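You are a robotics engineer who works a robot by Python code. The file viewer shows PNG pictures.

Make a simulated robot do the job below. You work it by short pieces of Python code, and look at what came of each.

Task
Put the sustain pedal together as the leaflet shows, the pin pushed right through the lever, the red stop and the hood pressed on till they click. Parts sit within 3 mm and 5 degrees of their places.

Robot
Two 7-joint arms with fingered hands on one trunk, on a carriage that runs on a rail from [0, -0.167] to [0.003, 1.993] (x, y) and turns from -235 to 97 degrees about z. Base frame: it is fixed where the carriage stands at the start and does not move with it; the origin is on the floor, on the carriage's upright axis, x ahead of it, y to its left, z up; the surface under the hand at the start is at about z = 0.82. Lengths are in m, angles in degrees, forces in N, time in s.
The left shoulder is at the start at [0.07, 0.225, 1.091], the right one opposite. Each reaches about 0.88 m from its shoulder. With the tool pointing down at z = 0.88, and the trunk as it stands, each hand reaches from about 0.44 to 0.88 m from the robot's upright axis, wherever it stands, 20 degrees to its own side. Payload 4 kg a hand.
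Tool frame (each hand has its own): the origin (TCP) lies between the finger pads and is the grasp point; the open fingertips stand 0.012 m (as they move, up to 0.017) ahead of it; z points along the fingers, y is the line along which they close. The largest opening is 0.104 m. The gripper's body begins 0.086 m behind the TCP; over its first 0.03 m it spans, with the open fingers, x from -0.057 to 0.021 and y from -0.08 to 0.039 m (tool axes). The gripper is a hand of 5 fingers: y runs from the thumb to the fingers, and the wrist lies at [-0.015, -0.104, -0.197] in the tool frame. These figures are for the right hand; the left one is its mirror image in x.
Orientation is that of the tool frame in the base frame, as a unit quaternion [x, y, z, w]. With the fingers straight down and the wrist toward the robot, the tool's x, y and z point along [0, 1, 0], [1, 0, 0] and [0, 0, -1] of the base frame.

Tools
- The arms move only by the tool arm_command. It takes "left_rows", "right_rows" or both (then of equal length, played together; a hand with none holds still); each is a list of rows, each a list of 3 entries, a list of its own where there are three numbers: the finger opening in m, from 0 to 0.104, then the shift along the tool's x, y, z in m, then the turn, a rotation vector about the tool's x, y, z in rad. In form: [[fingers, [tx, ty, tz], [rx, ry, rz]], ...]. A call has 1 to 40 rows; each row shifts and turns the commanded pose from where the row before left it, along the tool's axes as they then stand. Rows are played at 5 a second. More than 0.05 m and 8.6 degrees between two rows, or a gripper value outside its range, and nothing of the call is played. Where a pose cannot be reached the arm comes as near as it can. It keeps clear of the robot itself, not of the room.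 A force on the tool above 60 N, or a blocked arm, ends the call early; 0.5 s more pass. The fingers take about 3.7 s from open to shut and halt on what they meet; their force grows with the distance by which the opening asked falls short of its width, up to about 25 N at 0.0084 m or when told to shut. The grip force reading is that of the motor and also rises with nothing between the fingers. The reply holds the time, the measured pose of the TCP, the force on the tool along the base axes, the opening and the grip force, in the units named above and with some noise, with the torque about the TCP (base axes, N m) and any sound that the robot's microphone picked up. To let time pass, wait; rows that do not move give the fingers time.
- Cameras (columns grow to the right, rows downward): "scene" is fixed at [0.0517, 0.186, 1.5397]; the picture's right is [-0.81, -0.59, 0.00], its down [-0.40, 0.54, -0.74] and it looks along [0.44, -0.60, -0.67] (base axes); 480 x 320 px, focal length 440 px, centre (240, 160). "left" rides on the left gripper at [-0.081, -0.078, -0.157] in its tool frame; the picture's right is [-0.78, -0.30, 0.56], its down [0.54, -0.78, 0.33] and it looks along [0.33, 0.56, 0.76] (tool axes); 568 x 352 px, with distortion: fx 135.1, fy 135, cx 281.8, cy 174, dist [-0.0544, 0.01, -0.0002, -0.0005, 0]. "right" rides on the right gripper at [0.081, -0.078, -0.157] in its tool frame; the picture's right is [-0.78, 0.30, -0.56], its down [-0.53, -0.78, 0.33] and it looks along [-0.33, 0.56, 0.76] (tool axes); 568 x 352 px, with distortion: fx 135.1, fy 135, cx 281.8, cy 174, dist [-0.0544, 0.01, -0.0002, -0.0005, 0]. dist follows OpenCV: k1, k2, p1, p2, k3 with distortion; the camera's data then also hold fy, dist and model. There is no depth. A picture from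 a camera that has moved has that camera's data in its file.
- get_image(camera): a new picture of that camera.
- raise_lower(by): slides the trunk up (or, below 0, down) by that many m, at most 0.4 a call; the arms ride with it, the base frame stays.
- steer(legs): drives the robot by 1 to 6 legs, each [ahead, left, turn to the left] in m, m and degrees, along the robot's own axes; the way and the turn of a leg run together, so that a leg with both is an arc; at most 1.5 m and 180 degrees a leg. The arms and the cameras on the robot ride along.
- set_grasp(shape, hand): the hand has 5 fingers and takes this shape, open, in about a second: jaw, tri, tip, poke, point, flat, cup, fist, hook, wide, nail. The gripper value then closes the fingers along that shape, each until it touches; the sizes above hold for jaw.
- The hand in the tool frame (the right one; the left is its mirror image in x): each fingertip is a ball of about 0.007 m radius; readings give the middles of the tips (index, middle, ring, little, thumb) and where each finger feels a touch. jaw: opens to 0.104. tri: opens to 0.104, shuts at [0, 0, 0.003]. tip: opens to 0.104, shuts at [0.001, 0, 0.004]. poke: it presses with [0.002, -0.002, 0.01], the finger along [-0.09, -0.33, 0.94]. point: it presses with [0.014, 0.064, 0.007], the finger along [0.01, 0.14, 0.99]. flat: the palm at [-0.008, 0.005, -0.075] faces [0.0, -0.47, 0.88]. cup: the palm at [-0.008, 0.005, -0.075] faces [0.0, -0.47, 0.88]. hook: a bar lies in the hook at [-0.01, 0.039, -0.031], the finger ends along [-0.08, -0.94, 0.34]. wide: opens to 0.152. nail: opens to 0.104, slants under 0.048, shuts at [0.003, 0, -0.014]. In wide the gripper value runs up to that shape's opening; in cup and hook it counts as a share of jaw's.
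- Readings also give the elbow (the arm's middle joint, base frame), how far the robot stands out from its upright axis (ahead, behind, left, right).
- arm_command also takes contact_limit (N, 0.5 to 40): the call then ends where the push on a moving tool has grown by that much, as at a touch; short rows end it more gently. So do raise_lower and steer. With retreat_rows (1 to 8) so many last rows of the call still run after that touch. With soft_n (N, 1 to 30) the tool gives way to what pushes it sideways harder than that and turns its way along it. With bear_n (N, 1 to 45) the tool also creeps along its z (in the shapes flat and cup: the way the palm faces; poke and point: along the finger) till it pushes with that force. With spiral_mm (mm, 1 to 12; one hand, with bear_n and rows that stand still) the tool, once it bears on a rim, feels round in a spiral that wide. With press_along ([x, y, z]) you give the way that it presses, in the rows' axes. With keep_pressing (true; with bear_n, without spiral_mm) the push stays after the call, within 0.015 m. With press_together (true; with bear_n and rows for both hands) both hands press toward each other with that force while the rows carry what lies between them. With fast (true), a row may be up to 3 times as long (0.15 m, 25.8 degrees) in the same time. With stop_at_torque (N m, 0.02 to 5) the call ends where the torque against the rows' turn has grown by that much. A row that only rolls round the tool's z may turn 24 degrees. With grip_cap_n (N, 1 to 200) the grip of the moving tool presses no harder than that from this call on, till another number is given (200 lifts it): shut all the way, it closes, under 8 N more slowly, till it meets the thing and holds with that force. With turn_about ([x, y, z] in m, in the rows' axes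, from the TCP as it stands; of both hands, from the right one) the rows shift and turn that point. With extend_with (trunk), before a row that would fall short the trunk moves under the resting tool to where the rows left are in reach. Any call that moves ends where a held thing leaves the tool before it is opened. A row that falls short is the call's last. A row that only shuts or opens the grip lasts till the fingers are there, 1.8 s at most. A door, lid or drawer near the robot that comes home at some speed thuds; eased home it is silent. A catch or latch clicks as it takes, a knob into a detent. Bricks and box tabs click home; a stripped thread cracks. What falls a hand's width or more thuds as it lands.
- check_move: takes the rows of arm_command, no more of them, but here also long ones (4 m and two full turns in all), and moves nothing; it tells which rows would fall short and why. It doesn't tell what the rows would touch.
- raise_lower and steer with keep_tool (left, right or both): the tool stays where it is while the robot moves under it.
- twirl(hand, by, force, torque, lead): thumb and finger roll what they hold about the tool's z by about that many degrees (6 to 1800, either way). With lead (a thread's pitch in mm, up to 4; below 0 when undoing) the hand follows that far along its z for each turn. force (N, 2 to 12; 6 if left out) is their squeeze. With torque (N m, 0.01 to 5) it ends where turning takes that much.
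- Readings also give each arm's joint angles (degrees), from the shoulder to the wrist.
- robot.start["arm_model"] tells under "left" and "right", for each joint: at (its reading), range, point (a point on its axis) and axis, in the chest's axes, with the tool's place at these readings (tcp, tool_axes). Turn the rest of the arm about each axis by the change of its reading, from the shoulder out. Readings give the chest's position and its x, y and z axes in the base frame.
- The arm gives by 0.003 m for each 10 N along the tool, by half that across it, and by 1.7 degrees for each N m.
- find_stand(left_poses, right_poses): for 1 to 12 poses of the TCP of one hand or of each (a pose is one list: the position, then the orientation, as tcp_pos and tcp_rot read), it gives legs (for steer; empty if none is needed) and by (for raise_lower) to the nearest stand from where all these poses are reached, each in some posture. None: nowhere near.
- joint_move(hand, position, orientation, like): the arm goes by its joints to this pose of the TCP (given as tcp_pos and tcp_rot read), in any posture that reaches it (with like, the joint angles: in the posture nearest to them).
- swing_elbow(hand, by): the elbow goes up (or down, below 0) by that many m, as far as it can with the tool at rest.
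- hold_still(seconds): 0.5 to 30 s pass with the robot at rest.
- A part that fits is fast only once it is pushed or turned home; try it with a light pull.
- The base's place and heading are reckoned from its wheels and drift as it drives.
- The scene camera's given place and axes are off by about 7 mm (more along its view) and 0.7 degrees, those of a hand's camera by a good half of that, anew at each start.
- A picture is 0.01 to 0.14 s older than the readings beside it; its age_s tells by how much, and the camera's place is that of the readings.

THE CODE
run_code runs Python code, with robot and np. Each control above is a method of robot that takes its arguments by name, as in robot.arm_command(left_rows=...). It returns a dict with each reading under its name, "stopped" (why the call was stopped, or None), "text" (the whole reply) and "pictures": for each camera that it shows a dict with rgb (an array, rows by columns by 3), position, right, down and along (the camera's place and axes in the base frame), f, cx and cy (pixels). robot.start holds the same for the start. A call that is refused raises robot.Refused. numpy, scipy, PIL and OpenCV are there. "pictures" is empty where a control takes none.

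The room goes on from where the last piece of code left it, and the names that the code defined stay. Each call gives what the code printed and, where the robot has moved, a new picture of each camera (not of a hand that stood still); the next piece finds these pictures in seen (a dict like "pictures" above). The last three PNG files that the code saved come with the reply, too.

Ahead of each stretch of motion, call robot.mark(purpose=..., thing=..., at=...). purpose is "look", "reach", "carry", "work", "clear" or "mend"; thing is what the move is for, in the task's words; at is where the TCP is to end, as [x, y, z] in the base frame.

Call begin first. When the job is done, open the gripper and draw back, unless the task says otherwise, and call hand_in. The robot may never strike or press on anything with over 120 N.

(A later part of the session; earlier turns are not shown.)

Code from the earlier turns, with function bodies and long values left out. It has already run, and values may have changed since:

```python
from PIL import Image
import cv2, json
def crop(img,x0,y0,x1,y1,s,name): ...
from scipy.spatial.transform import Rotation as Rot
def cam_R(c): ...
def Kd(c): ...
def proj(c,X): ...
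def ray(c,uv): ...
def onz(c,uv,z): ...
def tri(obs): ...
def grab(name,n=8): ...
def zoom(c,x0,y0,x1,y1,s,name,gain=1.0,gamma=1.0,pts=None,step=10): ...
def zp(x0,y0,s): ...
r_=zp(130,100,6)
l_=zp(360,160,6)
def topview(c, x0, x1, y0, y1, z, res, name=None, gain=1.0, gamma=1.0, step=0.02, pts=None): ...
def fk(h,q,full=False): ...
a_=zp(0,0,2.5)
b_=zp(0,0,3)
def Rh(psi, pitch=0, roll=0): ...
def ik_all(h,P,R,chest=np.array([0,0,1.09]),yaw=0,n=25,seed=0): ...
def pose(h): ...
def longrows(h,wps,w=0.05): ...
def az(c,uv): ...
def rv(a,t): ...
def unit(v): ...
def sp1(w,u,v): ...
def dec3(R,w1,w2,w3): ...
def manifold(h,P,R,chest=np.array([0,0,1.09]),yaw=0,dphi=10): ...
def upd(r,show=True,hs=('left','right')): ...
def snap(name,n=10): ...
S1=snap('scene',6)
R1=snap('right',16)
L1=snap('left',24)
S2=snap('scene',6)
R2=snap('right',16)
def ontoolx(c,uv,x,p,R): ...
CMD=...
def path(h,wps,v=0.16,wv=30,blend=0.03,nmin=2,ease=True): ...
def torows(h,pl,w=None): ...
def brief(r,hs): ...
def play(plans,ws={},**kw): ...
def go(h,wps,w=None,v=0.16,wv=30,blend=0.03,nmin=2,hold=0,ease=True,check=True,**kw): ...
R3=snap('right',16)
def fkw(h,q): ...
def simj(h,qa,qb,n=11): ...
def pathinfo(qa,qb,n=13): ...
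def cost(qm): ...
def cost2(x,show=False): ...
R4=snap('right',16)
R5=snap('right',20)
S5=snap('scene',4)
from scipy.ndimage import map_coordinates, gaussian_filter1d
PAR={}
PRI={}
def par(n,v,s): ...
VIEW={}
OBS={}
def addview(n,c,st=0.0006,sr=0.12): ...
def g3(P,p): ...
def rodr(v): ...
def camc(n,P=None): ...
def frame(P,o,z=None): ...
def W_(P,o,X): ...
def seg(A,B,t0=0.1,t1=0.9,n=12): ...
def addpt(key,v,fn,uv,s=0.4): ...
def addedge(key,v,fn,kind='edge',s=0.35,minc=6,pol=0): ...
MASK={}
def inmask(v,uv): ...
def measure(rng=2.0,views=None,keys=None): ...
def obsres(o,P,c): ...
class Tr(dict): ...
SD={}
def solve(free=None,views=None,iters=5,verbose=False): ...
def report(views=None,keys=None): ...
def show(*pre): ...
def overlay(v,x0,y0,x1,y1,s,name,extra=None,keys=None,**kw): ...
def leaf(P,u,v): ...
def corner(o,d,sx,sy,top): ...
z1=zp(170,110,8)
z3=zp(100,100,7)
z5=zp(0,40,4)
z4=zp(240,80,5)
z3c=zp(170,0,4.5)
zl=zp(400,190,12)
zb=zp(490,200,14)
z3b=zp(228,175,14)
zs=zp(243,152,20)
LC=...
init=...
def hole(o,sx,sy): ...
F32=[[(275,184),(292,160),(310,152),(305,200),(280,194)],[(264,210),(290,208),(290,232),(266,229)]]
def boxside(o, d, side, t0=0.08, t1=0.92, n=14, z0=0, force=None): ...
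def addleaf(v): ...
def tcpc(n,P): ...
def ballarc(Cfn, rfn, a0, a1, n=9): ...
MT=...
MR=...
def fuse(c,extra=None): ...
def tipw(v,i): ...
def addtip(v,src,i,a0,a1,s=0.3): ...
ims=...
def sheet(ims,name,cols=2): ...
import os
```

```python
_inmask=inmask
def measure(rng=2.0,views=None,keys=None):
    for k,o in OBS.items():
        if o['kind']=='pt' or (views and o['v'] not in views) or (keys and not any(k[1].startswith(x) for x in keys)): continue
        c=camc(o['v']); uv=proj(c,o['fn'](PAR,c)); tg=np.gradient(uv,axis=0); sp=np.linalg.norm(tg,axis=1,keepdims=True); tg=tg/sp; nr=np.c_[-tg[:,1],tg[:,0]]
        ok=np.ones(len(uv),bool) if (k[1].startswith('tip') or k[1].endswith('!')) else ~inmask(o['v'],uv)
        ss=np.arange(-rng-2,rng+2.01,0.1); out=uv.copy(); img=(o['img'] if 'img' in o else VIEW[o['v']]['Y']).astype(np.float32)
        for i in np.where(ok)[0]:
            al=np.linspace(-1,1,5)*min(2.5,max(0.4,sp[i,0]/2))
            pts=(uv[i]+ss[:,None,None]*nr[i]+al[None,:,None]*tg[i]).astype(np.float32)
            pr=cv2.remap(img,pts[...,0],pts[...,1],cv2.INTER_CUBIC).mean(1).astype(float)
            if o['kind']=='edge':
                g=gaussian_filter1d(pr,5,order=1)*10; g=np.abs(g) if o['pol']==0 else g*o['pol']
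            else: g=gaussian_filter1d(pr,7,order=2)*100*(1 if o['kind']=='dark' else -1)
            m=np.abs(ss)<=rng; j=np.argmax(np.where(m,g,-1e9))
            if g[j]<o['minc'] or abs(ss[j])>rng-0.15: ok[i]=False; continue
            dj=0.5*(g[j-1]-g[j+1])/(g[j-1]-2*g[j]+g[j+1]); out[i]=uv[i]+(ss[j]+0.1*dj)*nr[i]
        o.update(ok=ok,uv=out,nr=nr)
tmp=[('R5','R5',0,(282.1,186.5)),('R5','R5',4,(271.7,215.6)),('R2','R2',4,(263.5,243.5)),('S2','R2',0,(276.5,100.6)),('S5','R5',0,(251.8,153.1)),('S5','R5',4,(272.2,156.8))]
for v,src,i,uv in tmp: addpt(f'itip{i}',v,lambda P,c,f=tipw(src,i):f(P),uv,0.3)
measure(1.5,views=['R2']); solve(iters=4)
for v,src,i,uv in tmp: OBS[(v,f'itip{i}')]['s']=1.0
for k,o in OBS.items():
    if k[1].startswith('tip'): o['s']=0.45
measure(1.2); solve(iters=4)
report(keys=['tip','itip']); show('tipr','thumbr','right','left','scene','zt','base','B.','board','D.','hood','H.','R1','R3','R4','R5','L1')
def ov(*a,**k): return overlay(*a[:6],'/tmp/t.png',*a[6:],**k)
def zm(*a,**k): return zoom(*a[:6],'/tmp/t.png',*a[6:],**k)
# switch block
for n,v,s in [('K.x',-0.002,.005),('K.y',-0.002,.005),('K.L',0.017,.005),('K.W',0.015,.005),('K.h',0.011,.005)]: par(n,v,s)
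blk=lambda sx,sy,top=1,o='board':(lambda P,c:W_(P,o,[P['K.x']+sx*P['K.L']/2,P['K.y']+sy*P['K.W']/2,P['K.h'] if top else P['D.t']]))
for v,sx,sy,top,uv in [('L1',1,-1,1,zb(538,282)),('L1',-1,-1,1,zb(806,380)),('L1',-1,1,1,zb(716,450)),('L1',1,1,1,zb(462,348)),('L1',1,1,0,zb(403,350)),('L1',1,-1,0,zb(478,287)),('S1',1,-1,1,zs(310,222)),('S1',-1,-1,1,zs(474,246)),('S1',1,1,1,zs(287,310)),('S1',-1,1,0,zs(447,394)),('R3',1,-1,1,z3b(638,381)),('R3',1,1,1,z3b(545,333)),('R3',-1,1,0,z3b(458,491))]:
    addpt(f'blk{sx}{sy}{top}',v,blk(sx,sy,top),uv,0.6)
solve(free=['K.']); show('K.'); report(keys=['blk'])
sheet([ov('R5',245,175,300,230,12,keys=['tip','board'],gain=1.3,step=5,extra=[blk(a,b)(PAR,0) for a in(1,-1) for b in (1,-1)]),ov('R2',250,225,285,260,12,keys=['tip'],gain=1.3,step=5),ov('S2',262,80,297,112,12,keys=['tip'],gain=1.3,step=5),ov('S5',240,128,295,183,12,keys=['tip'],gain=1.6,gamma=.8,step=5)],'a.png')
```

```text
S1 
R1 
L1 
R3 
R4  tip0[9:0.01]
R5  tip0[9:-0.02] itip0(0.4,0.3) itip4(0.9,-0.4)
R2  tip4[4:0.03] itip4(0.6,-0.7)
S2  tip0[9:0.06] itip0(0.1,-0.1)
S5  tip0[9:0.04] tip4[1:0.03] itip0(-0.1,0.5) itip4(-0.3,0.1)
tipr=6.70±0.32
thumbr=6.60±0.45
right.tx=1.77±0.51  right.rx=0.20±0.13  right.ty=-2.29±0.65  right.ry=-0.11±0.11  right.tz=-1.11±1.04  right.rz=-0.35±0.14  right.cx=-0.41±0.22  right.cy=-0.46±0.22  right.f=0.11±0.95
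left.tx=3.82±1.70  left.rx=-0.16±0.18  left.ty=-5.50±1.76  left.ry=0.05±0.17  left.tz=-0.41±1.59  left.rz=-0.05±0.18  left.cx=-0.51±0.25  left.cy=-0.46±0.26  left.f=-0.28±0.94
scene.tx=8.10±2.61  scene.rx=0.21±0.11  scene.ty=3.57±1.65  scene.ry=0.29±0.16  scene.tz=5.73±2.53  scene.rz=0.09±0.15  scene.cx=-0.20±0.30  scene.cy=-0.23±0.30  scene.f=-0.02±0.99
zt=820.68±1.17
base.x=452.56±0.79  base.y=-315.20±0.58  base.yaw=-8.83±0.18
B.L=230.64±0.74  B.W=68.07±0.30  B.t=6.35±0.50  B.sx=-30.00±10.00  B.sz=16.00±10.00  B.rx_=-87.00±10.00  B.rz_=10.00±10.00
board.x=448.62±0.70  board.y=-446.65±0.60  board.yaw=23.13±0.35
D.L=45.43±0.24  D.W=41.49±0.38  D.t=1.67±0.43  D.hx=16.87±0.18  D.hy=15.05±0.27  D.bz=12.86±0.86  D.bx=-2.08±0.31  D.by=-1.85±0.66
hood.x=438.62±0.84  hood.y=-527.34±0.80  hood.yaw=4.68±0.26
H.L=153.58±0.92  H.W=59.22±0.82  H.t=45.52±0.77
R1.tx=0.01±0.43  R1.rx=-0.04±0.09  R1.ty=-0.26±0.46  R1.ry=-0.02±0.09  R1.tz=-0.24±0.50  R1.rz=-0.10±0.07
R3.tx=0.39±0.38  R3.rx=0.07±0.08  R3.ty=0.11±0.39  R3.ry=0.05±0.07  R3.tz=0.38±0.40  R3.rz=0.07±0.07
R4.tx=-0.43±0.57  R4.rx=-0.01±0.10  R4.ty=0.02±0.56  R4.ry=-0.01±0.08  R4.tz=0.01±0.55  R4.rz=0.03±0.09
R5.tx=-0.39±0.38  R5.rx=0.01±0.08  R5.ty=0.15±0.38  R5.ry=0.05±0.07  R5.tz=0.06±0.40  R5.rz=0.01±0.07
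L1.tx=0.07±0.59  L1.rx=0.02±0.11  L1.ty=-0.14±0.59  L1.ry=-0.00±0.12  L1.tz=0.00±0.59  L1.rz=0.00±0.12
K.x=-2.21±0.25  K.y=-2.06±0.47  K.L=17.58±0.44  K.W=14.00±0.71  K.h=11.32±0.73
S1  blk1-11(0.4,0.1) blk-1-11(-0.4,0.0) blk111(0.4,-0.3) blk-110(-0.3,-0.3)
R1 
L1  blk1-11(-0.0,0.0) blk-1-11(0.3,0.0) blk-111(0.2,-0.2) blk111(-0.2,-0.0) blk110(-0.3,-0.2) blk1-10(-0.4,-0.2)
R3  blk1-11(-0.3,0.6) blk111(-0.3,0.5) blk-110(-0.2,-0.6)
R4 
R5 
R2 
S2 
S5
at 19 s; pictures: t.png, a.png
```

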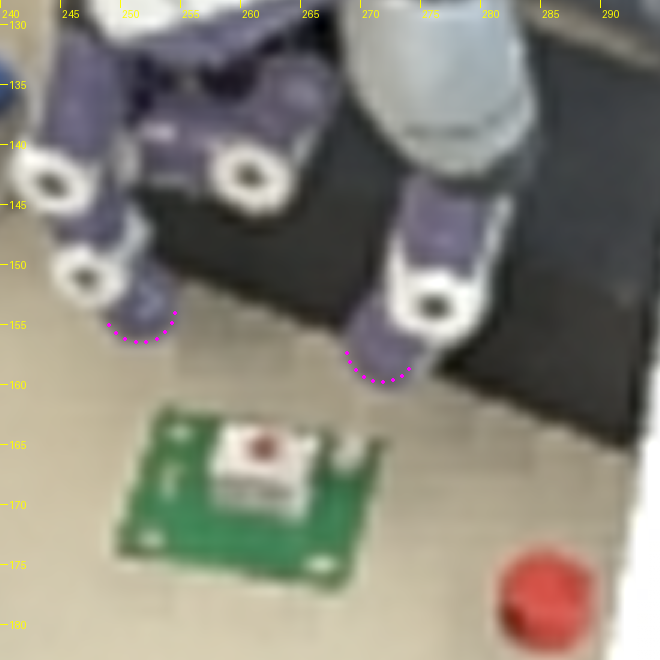

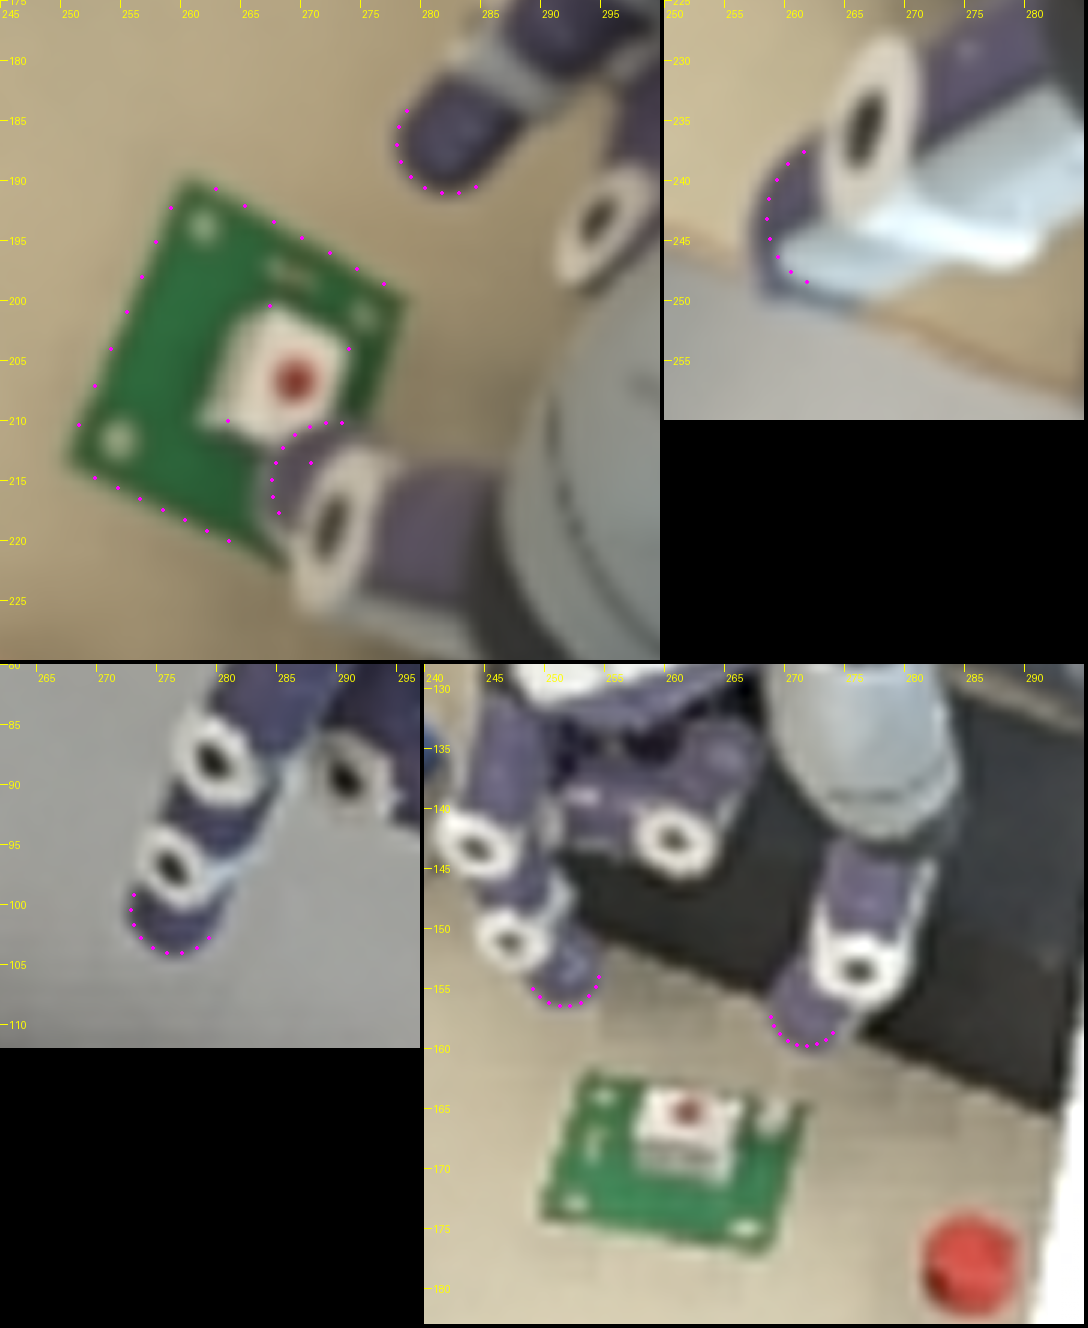

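```python
def ov(*a,**k):
    im=overlay(*a[:6],'t.png',*a[6:],**k); os.remove('t.png'); return im
def zm(*a,**k):
    im=zoom(*a[:6],'t.png',*a[6:],**k); os.remove('t.png'); return im
par('thumbr',0.0077,0.0002); par('tipr',0.0067,0.0002)
for cn in('right','left','scene'):
    for a in('cx','cy'): PRI[f'{cn}.{a}']=(-0.5,0.15)
measure(1.3); solve(iters=4); measure(1.2); solve(iters=3)
report(keys=['tip']); show('right','zt','base','board','K.','R5')
G=W_(PAR,'board',[PAR['K.x'],PAR['K.y'],0]); print(G)
RG=Rh(PAR['board.yaw'])
robot.mark(purpose='reach',thing='switch board',at=[round(G[0],4),round(G[1],4),0.833])
r=go('right',[([G[0],G[1],0.847],RG)],w=0.024,v=0.06)
def addstatic(v,base={'F':(.08,.92),'L':(.03,.8),'R':(.03,.97)},hood='',board='',bo='base'):
    addleaf(v)
    for s_d,(t0,t1) in base.items(): addedge('base'+s_d,v,boxside(bo,'B',s_d,t0,t1,24 if s_d in'LR' else 10),s=0.3)
    for s_d in hood: addedge('hood'+s_d,v,boxside('hood','H',s_d,0.1,0.9,14),s=0.3)
    for s_d in board: addedge('board'+s_d,v,boxside('board','D',s_d,0.55 if s_d in 'FK' else 0.12,0.88,7),s=0.3)
def newview(n,h='right',k=16,mask=None,**kw):
    c=snap(h,k); addview(n,c)
    if h!='scene': fuse(c)
    MASK[n]=mask if mask is not None else ([[(272,190),(292,160),(310,152),(305,200),(290,232),(266,226),(265,208)]] if h=='right' else [])
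    addstatic(n,**kw); measure(2.5,views=[n]); solve(free=[n+'.'],views=[n],iters=3) if h!='scene' else 0; measure(1.3,views=[n]); return c
newview('R6',hood='LR',board='FKL'); solve(iters=3); report(['R6']); show('right','zt','base','board','R6')
print(W_(PAR,'board',[PAR['K.x'],PAR['K.y'],0]),tcpc('R6',PAR)[0])
S6=snap('scene',3)
sheet([ov('R6',245,175,305,230,12,keys=['board'],gain=1.3,step=5),zm(S6,240,135,290,190,12,gain=1.5)],'a.png')
```

```text
S1 
R1 
L1 
R3 
R4  tip0[9:-0.13] tip4[9:-0.44]
R5  tip0[9:-0.17] tip4[6:-0.33]
R2  tip4[8:0.13]
S2  tip0[9:0.08]
S5  tip0[9:-0.02] tip4[9:-0.11]
right.tx=1.90±0.37  right.rx=0.17±0.12  right.ty=-2.67±0.52  right.ry=-0.07±0.10  right.tz=-0.96±0.82  right.rz=-0.29±0.13  right.cx=-0.51±0.14  right.cy=-0.55±0.13  right.f=0.05±0.95
zt=820.92±0.92
base.x=452.63±0.72  base.y=-315.14±0.54  base.yaw=-8.78±0.17
board.x=448.86±0.61  board.y=-446.55±0.55  board.yaw=23.20±0.34
K.x=-2.20±0.26  K.y=-2.05±0.50  K.L=17.57±0.44  K.W=14.00±0.71  K.h=11.32±0.78
R5.tx=-0.44±0.38  R5.rx=0.01±0.08  R5.ty=0.11±0.38  R5.ry=0.04±0.07  R5.tz=0.10±0.40  R5.rz=0.02±0.07
[ 0.44763814 -0.44930609  0.82091894]
t 20.0 stopped: None
  right pos [ 0.447  -0.4502  0.8473] d(mm) [-0.6 -0.9  0.3] drot [-0.03  0.16  0.05] F [-1.0, -0.1, -0.1] T [0.03, -0.01, -0.06] w 0.025 gf 0.0
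    idx [-0.0002, 0.0182, 0.0045] th [0.0005, -0.0204, 0.0027] q [68.1, 50.8, -66.2, 89.9, 86.3, -60.6, -16.7] elbow [0.0396, -0.5345, 1.0118] chest z 1.0905
  >> right joints allow a turn about the tool's z of: [190.0, -140.0]
R6  lu0[9:0.03] lv0[20:-0.06] lu1[19:-0.07] lv1[27:0.05] lu2[20:0.03] lv2[17:-0.02] lu3[15:-0.03] lv3[17:0.07] baseF[10:0.02] baseL[24:0.00] baseR[24:0.06] hoodL[7:-0.06] hoodR[9:0.07] boardF[7:0.01] boardK[7:0.10] boardL[7:-0.11]
right.tx=1.79±0.36  right.rx=0.15±0.11  right.ty=-2.61±0.50  right.ry=-0.10±0.09  right.tz=-1.07±0.81  right.rz=-0.30±0.13  right.cx=-0.52±0.13  right.cy=-0.54±0.13  right.f=0.11±0.94
zt=820.59±0.87
base.x=453.05±0.67  base.y=-315.20±0.50  base.yaw=-8.80±0.16
board.x=449.26±0.56  board.y=-446.82±0.50  board.yaw=23.21±0.32
R6.tx=-0.57±0.34  R6.rx=0.00±0.07  R6.ty=0.37±0.33  R6.ry=-0.04±0.06  R6.tz=0.26±0.36  R6.rz=0.03±0.06
[ 0.44802892 -0.44955685  0.82059258] [ 0.4466364  -0.44965331  0.84717436]
at 20 s; pictures: scene, right, a.png
```

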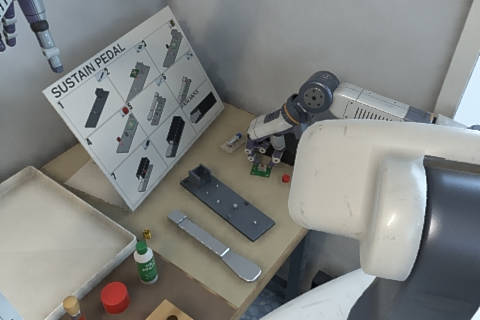

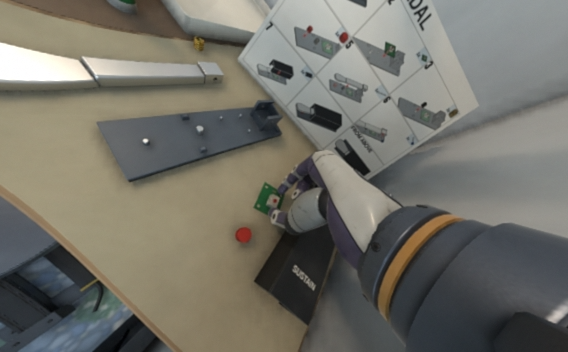

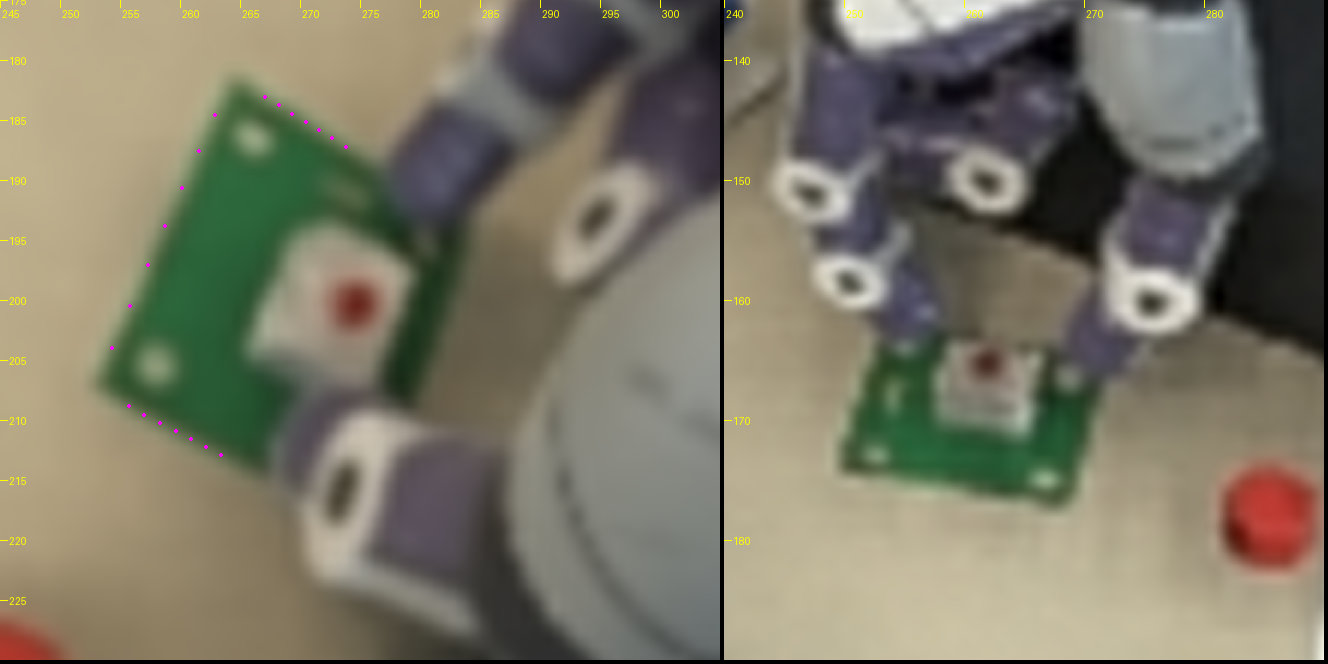

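```python
RG=Rh(PAR['board.yaw'],1.5); print(RG.round(3))
p=CMD['right'][0]+[0.0017,0.0003,0]
r=go('right',[([p[0],p[1],0.842],RG),([p[0],p[1],0.8315],RG)],v=0.008,blend=0.001,contact_limit=1.5)
```

```text
[[-0.394  0.919  0.024]
 [ 0.919  0.394  0.01 ]
 [ 0.     0.026 -1.   ]]
t 22.8 stopped: stopped in row 12 (right hand): the force on the tool changed by as much as was asked; the commanded pose now lies on the row's line, as far along as the tool got
  right pos [ 0.449  -0.4494  0.8353] d(mm) [-0.3 -0.4  3.8] drot [-0.07  0.08 -0.12] F [0.8, 0.0, 0.4] T [-0.02, 0.01, 0.01] w 0.024 gf 0.1
    idx [-0.0002, 0.0182, 0.0045] th [0.0005, -0.0204, 0.0027] q [66.2, 50.9, -65.9, 89.9, 85.9, -58.0, -17.4] elbow [0.0372, -0.5331, 1.0033] chest z 1.0905
  >> right_touch: [-, -, -, -, [0.0018, -0.0233, 0.0123]]
  >> right joints allow a turn about the tool's z of: [190.0, -140.0]
  >> stopped in row 12 (right hand): the force on the tool changed by as much as was asked; the commanded pose now lies on the row's line, as far along as the tool got
at 23 s; pictures: scene, right
```

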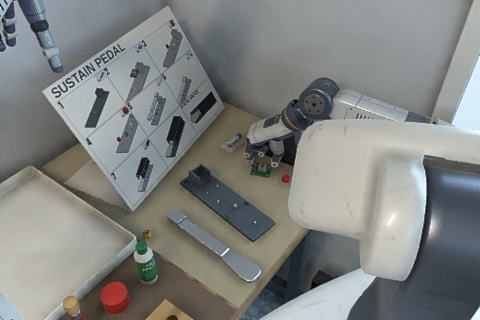

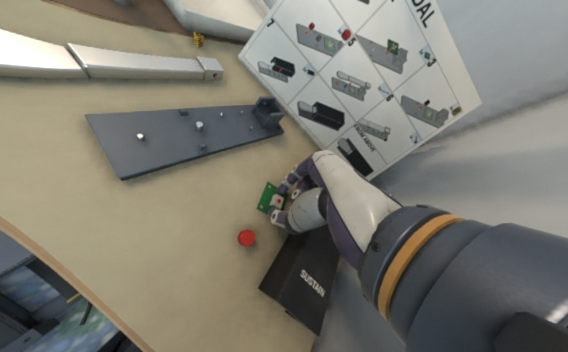

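```python
newview('R7',hood='LR',board='FKL'); report(['R7']); print(tcpc('R7',PAR)[0])
p,R=tcpc('R7',PAR); t,Rb=frame(PAR,'board')
print('touch in board frame',Rb.T@(p+R@np.array([0.0018,-0.0233,0.0123])-t),'tips',[(Rb.T@(p+R@VIEW['R7']['tips'][i]-t)).round(4) for i in(0,4)])
S7=snap('scene',3);L7=snap('left',12)
sheet([ov('R7',245,175,305,230,12,keys=['board'],gain=1.4,step=5),zm(S7,240,140,290,190,12,gain=1.5),zm(L7,480,190,568,260,10,gain=1.5)],'a.png')
```

```text
R7  lu0[8:0.00] lv0[20:-0.07] lu1[19:-0.08] lv1[28:0.02] lu2[20:0.04] lv2[16:0.03] lu3[16:-0.11] lv3[17:0.10] baseF[6:0.01] baseL[24:0.03] baseR[24:0.13] hoodL[7:-0.15] hoodR[6:0.35] boardF[5:0.07] boardK[5:0.02] boardL[7:-0.18]
[ 0.44917055 -0.44837675  0.83503413]
touch in board frame [-0.02370418  0.00040239  0.00160751] tips [array([ 0.0176, -0.0016,  0.0104]), array([-0.021 , -0.0009,  0.0113])]
at 23 s; pictures: a.png
```

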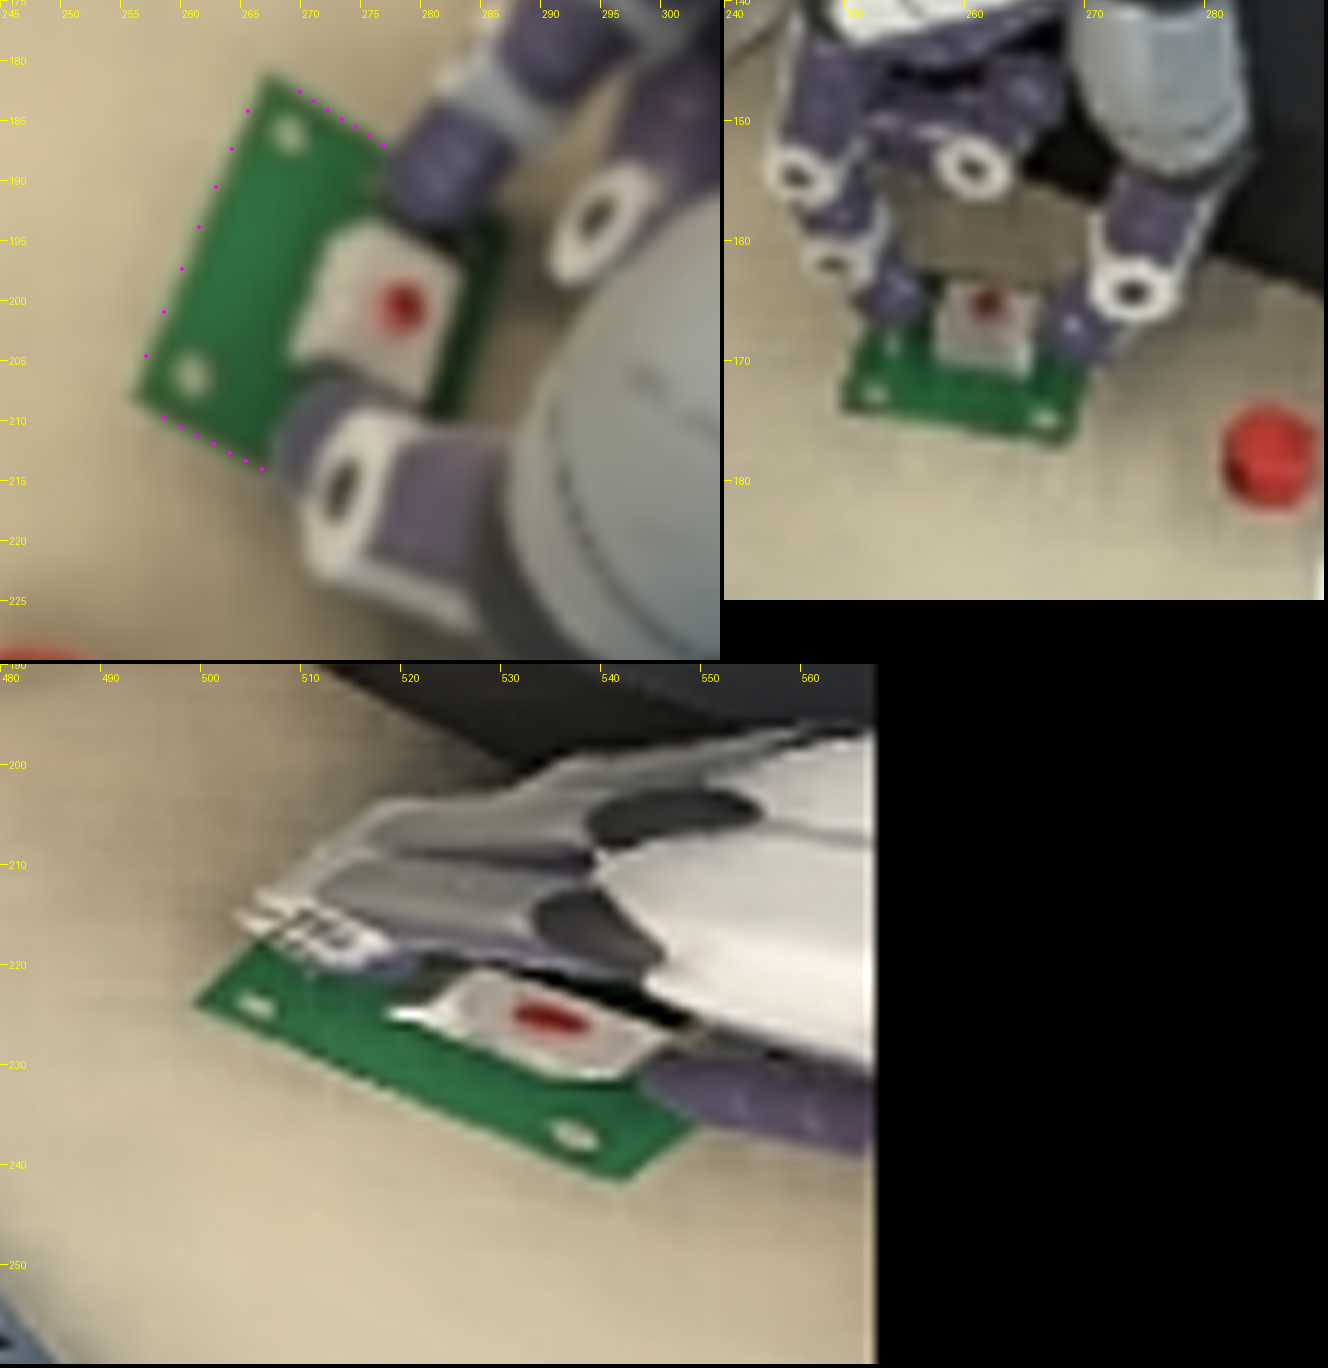

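```python
def grip(h,w,n=2,**kw): return play({h:[CMD[h]]*n},{h:w},**kw)
r=grip('right',0.0,3,grip_cap_n=8)
newview('R8',hood='LR'); S8=snap('scene',3);L8=snap('left',12)
bd=lambda o:np.vstack([seg(W_(PAR,o,[a*PAR['D.L']/2,b*PAR['D.W']/2,PAR['D.t']]),W_(PAR,o,[c*PAR['D.L']/2,d*PAR['D.W']/2,PAR['D.t']]),0,1,7) for a,b,c,d in[(1,1,1,-1),(1,-1,-1,-1),(-1,-1,-1,1),(-1,1,1,1)]])
sheet([ov('R8',245,175,305,230,12,keys=['board'],gain=1.4,step=5,extra=bd('board')),zm(S8,240,140,290,190,12,gain=1.5),zm(L8,480,190,568,260,10,gain=1.5,pts=proj(camc('L1'),bd('board')))],'a.png')
```

```text
t 24.6 stopped: None
  right pos [ 0.449  -0.4495  0.8351] d(mm) [ 0.  -0.1 -0.2] drot [-0.07  0.08 -0.12] F [0.2, -0.2, 0.8] T [0.03, 0.04, -0.02] w 0.0127 gf 8.3
    idx [0.0019, 0.0141, 0.0044] th [0.0003, -0.0144, 0.0031] q [66.2, 50.9, -65.9, 89.9, 85.9, -57.9, -17.5] elbow [0.0372, -0.5331, 1.0033] chest z 1.0905
  >> left_mean force: [0.17, 0.23, -0.09]
  >> right_mean force: [0.2, 0.17, 1.29]
  >> right_touch: [[-0.0002, 0.0087, 0.0042], -, -, -, [0.0009, -0.0104, 0.0038]]
  >> right joints allow a turn about the tool's z of: [190.0, -140.0]
at 25 s; pictures: scene, right, a.png
```

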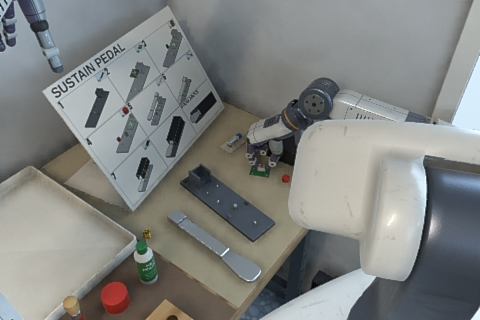

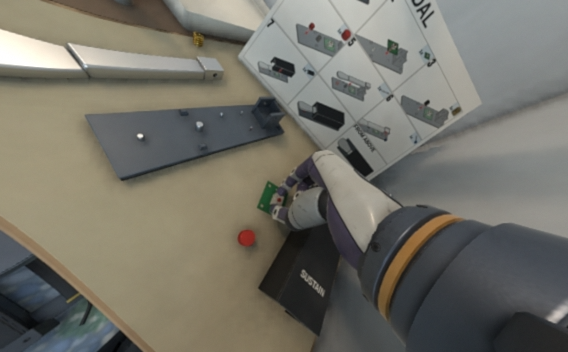

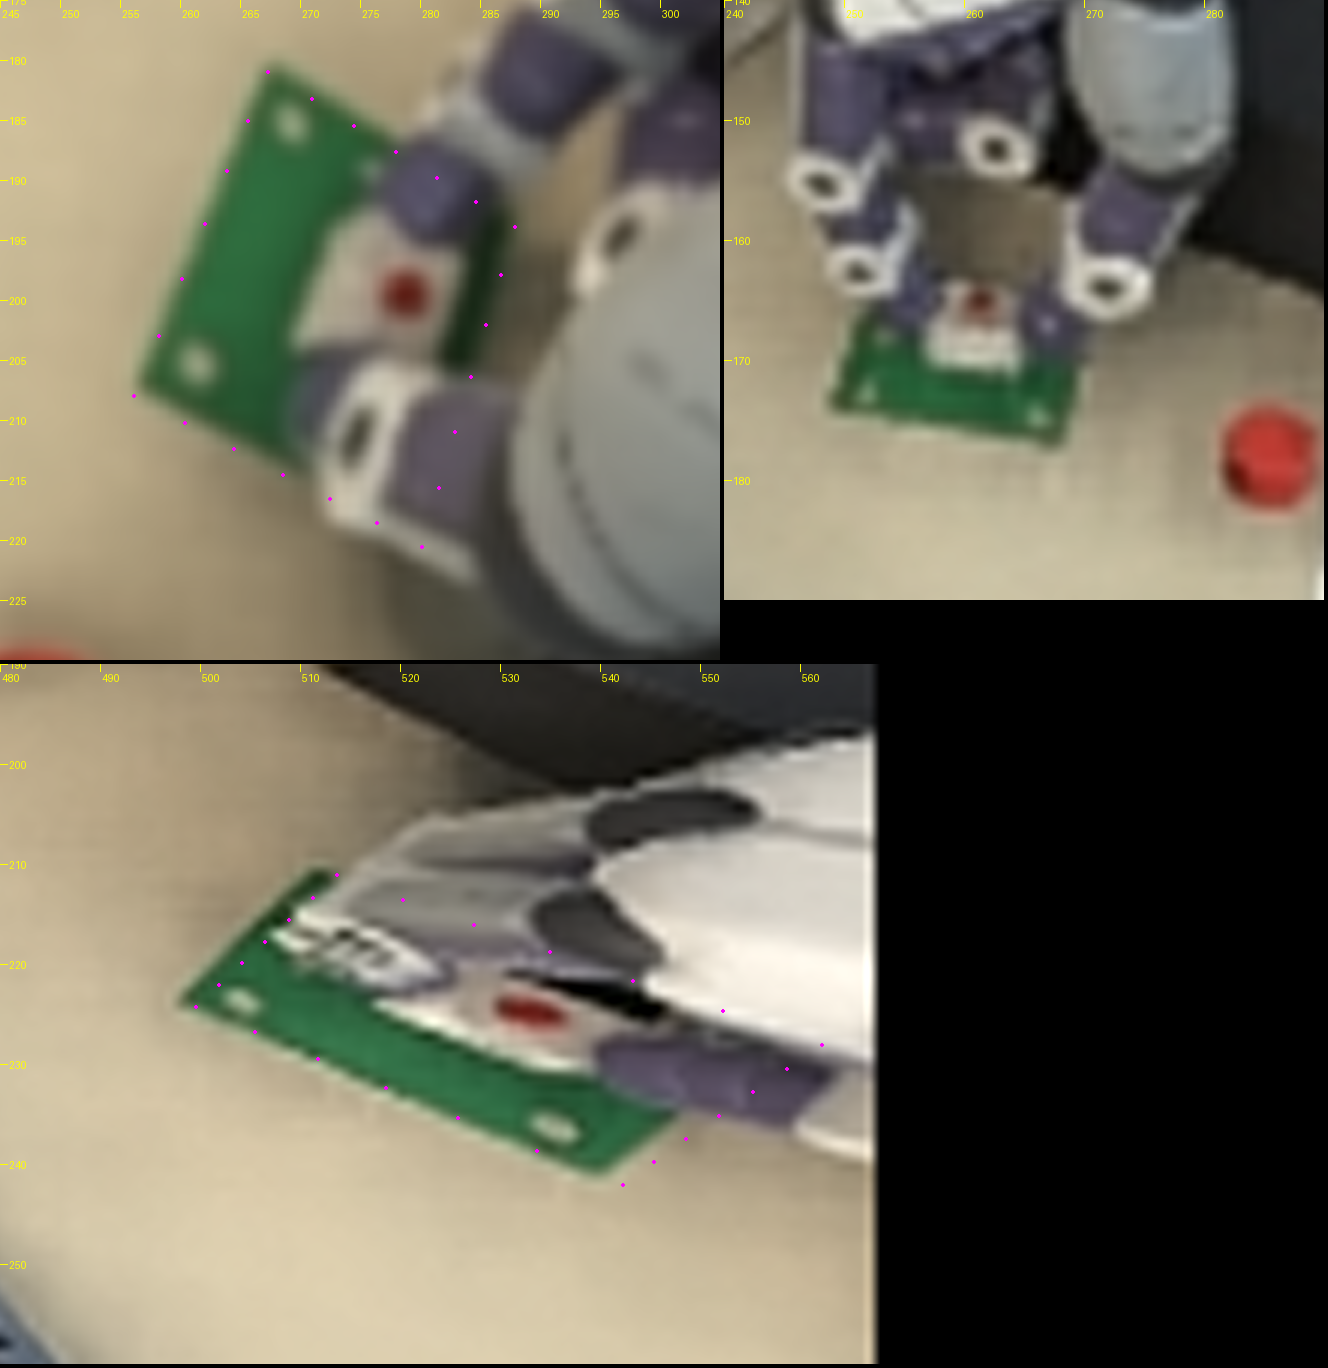

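```python
R78=dict(VIEW['R7']); R78['rgb']=(VIEW['R7']['rgb']+VIEW['R8']['rgb'])/2
zoom(R78,175,92,290,160,12,'a.png',gain=2.0,gamma=0.9,step=5)
zoom(VIEW['R6'],175,95,290,163,12,'b.png',gain=2.0,gamma=0.9,step=5)
L78=dict(L7); L78['rgb']=(L7['rgb']+L8['rgb'])/2
sheet([zm(L78,405,195,465,250,12,gain=2.0,gamma=0.9,step=5),zm(S8,177,158,232,213,12,gain=2.0,gamma=0.9,step=5)],'c.png')
```

```text
at 25 s; pictures: a.png, b.png, c.png
```

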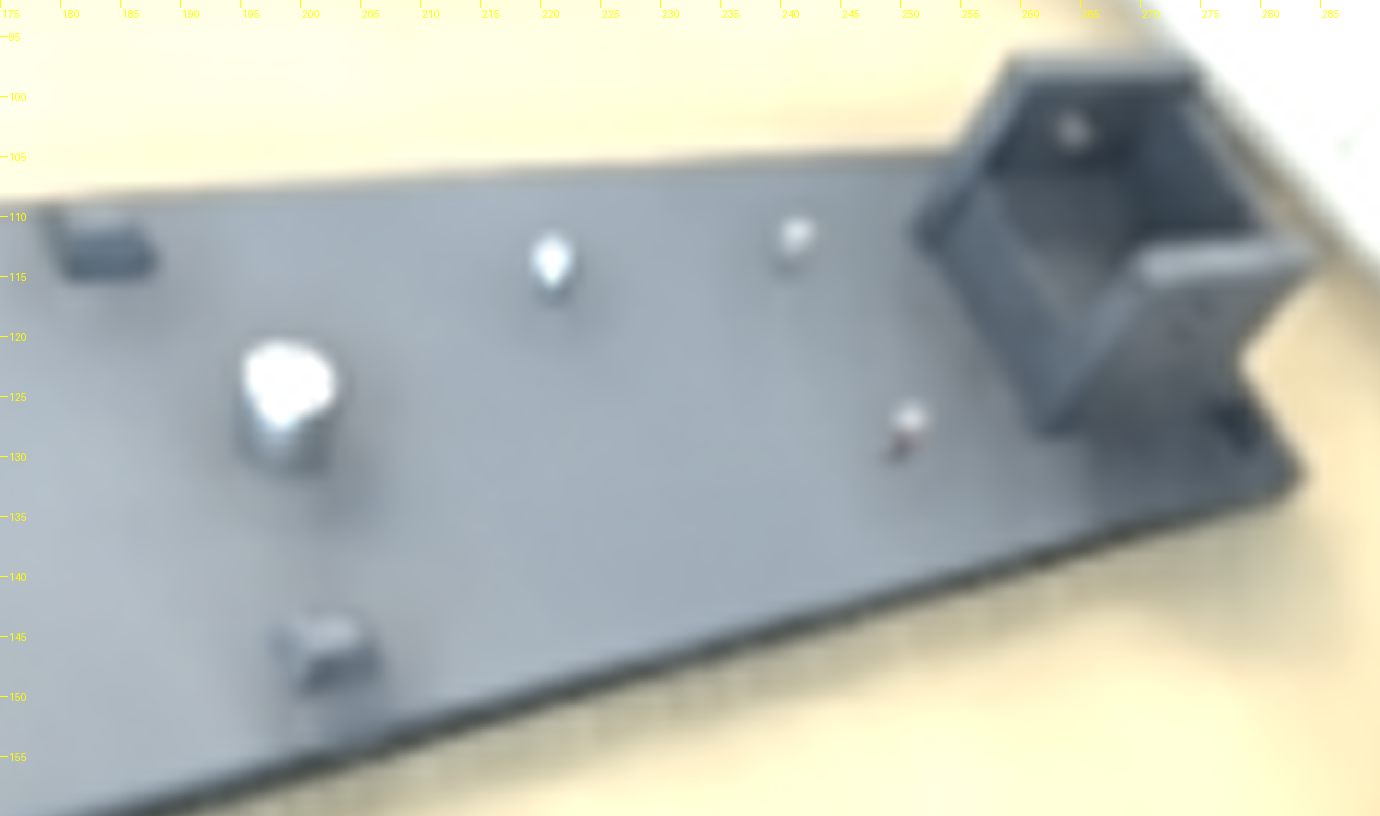

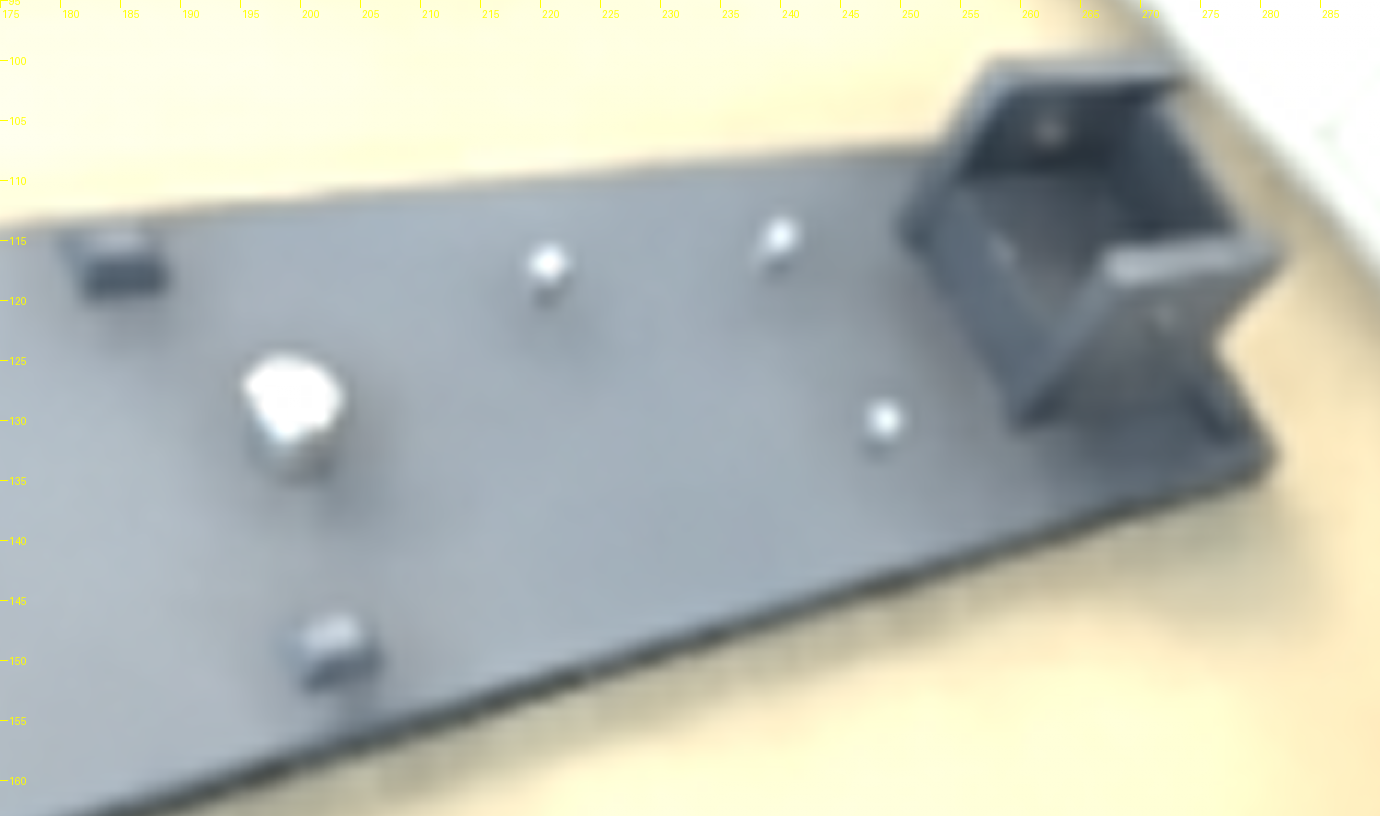

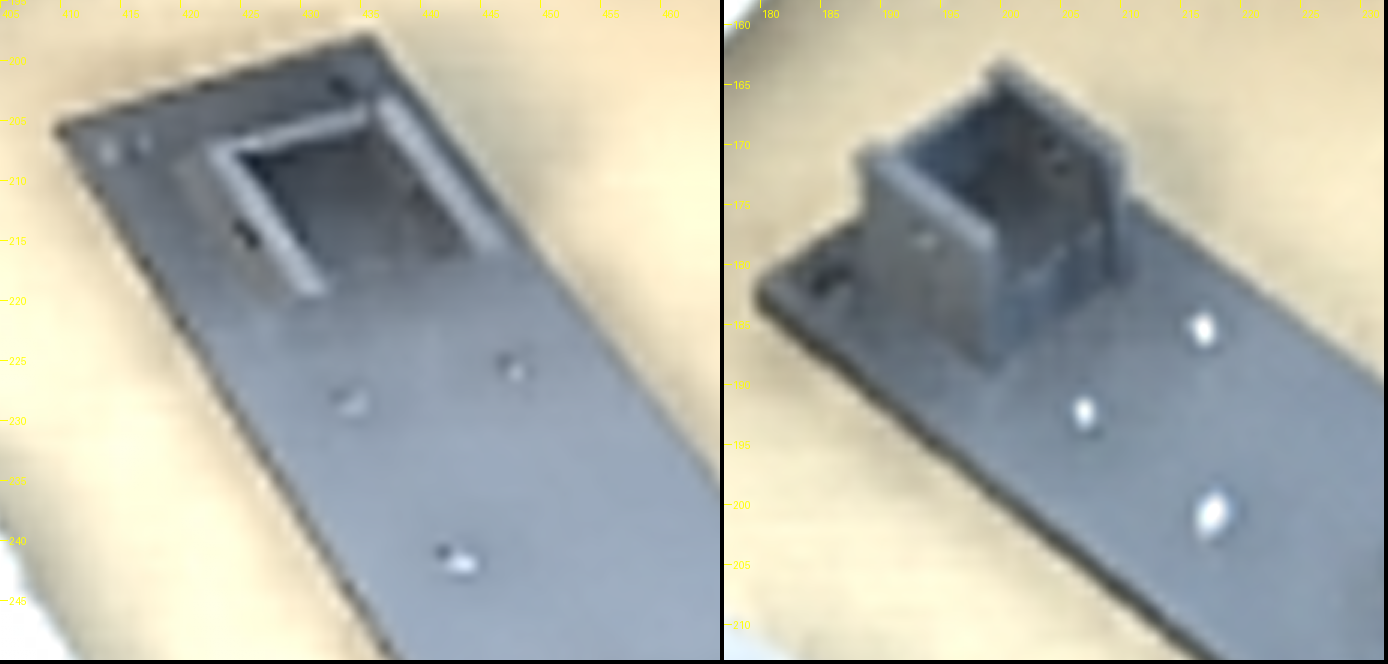

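```python
za=zp(175,92,12);zb6=zp(175,95,12);zc=zp(405,195,12);zd=lambda u,v:(177+(u-724)/12,158+v/12)
for n,v,s in [('G.x',0.025,.01),('G.y',0,.001),('G.z',0.012,.004),('SP.x',-0.03,.01),('SP.y',0,.0005),('SP.z',0.018,.01),('RP.x',-0.087,.01),('RP.y',0,.0005),('RP.z',0.012,.01),
  ('C.x0',0.065,.01),('C.x1',0.10,.01),('C.yo',0.019,.005),('C.yi',0.014,.005),('C.h',0.038,.01),('C.f',0.02,.01),('C.hx',0.082,.01),('C.hz',0.028,.01)]: par(n,v,s)
peg=lambda sx,sy,o='base':(lambda P,c:W_(P,o,[P['G.x']+sx*P['D.hx'],P['G.y']+sy*P['D.hy'],P['G.z']]))
for v,uvs in dict(R7=[za(552,256),za(797,232),za(911,417)],R6=[zb6(548,263),zb6(781,235),zb6(885,419)],R3=[z3(829,218),z3(952,192),z3(1012,289)],L1=[zl(522,624),zl(412,464),zc(516,370)],S1=[zd(1213,507),zd(1084,410),zd(1203,327)]).items():
    for (sx,sy),uv in zip([(-1,1),(1,1),(1,-1)],uvs): addpt(f'peg{sx}{sy}',v,peg(sx,sy),uv,0.35)
for v,uv in dict(R7=za(290,378),R6=zb6(294,392),R3=z3(702,306),R5=z5(806,420),L1=zl(772,817),S1=z1(520,759)).items(): addpt('spost',v,lambda P,c:W_(P,'base',g3(P,'SP.')),uv,0.35)
for v,uv in dict(R3=z3(374,406),R5=z5(619,478),S1=z1(677,893)).items(): addpt('rpost',v,lambda P,c:W_(P,'base',g3(P,'RP.')),uv,0.35)
def cp(x,y,z,o='base'):
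    def val(P,s):
        if isinstance(s,str):
            sg=-1 if s[0]=='-' else 1; s=s.lstrip('-')
            return sg*((P['C.yo']+P['C.yi'])/2 if s=='ym' else P[s if '.' in s else 'C.'+s])
        return s
    return lambda P,c:W_(P,o,[val(P,x),val(P,y),val(P,z)])
for i,(v,a,uv) in enumerate([('R7',('hx','yi','hz'),za(1073,129)),('R6',('hx','yi','hz'),zb6(1050,131)),('R6',('hx','-yo','hz'),zb6(1163,322)),('R7',('hx','-yo','hz'),za(1190,325)),('R3',('hx','-yo','hz'),z3(1164,227)),('R3',('hx','yi','hz'),z3(1102,129)),('L1',('hx','yo','hz'),zc(245,230)),('S1',('hx','yo','hz'),zd(925,237)),('S1',('hx','-yi','hz'),zd(1055,155)),
 ('R7',('x0','yo','h'),za(1003,55)),('R7',('x1','-yo','h'),za(1320,260)),('R7',('x0','-yo','B.t'),za(1045,438)),('R7',('x0','yo','B.t'),za(912,232)),('R7',('x0','-yo','h'),za(1145,282)),
 ('R6',('x0','yo','h'),zb6(987,58)),('R6',('x1','-yo','h'),zb6(1288,258)),('R6',('x0','-yo','B.t'),zb6(1020,432)),('R6',('x0','yo','B.t'),zb6(897,230)),
 ('L1',('x1','yo','h'),zc(205,147)),('L1',('x1','-yo','h'),zc(392,96)),('L1',('x0','ym','h'),zc(319,295)),('L1',('x0','-ym','h'),zc(495,251)),
 ('S1',('x1','yo','h'),zd(855,156)),('S1',('x1','-yo','h'),zd(1005,60)),('S1',('x0','-yo','h'),zd(1128,152)),('S1',('x0','yo','B.t'),zd(985,368)),('S1',('x0','ym','h'),zd(992,247))]):
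    addpt(f'C{i}',v,cp(*a),uv,0.45 if a[0]=='hx' else 0.7)
measure(1.2); solve(iters=5)
report(keys=['peg','spost','rpost','C']); show('zt','base','B.','G.','SP','RP','C.','D.')
```

```text
S1  peg-11(-0.1,0.1) peg11(0.1,0.0) peg1-1(0.2,-0.0) spost(-0.1,-0.3) rpost(-0.4,-0.3) C7(-0.0,0.4) C8(0.2,0.0) C22(0.0,-0.2) C23(-0.2,-0.0) C24(-0.4,-0.3) C25(0.3,0.9) C26(-0.8,-0.5)
R1 
L1  peg-11(-0.1,0.0) peg11(-0.0,-0.0) peg1-1(0.2,-0.0) spost(-0.1,-0.0) C6(-0.1,0.0) C18(-0.1,0.1) C19(-0.1,0.1) C20(-0.7,-0.3) C21(-0.2,-0.2)
R3  peg-11(0.1,0.1) peg11(0.2,-0.0) peg1-1(0.1,0.1) spost(-0.2,-0.1) rpost(-0.2,0.2) C4(-0.4,0.4) C5(-0.4,0.0)
R4 
R5  spost(-0.0,-0.0) rpost(0.1,0.1)
R2 
S2 
S5 
R6  peg-11(-0.1,-0.0) peg11(-0.1,-0.1) peg1-1(0.1,-0.2) spost(0.1,0.2) C1(0.3,0.0) C2(0.2,-0.3) C14(0.1,0.6) C15(-0.1,0.3) C16(-0.9,0.3) C17(-0.5,0.4)
R7  peg-11(0.2,-0.2) peg11(-0.2,-0.0) peg1-1(-0.3,0.3) spost(-0.1,0.0) C0(0.3,0.1) C3(0.3,-0.2) C9(0.9,0.1) C10(-0.1,0.4) C11(-1.2,0.6) C12(-0.4,0.6) C13(0.7,0.3)
R8 
zt=820.30±0.81
base.x=453.28±0.62  base.y=-315.48±0.45  base.yaw=-8.82±0.15
B.L=230.75±0.62  B.W=67.86±0.26  B.t=6.70±0.40  B.sx=-30.00±10.00  B.sz=16.00±10.00  B.rx_=-87.00±10.00  B.rz_=10.00±10.00
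G.x=23.70±0.29  G.y=0.08±0.20  G.z=14.27±0.41
SP.x=-30.90±0.30  SP.y=-0.07±0.24  SP.z=19.03±0.52
RP.x=-87.62±0.36  RP.y=0.27±0.32  RP.z=13.16±0.77
C.x0=64.79±0.54  C.x1=98.57±0.83  C.yo=17.85±0.31  C.yi=14.43±0.64  C.h=41.36±0.64  C.f=20.00±10.00  C.hx=80.05±0.76  C.hz=31.56±0.79
D.L=45.49±0.22  D.W=41.46±0.36  D.t=1.55±0.40  D.hx=16.95±0.13  D.hy=14.89±0.15  D.bz=12.82±0.86  D.bx=-2.08±0.31  D.by=-1.81±0.66
at 25 s; pictures: none, as the robot has not moved
```

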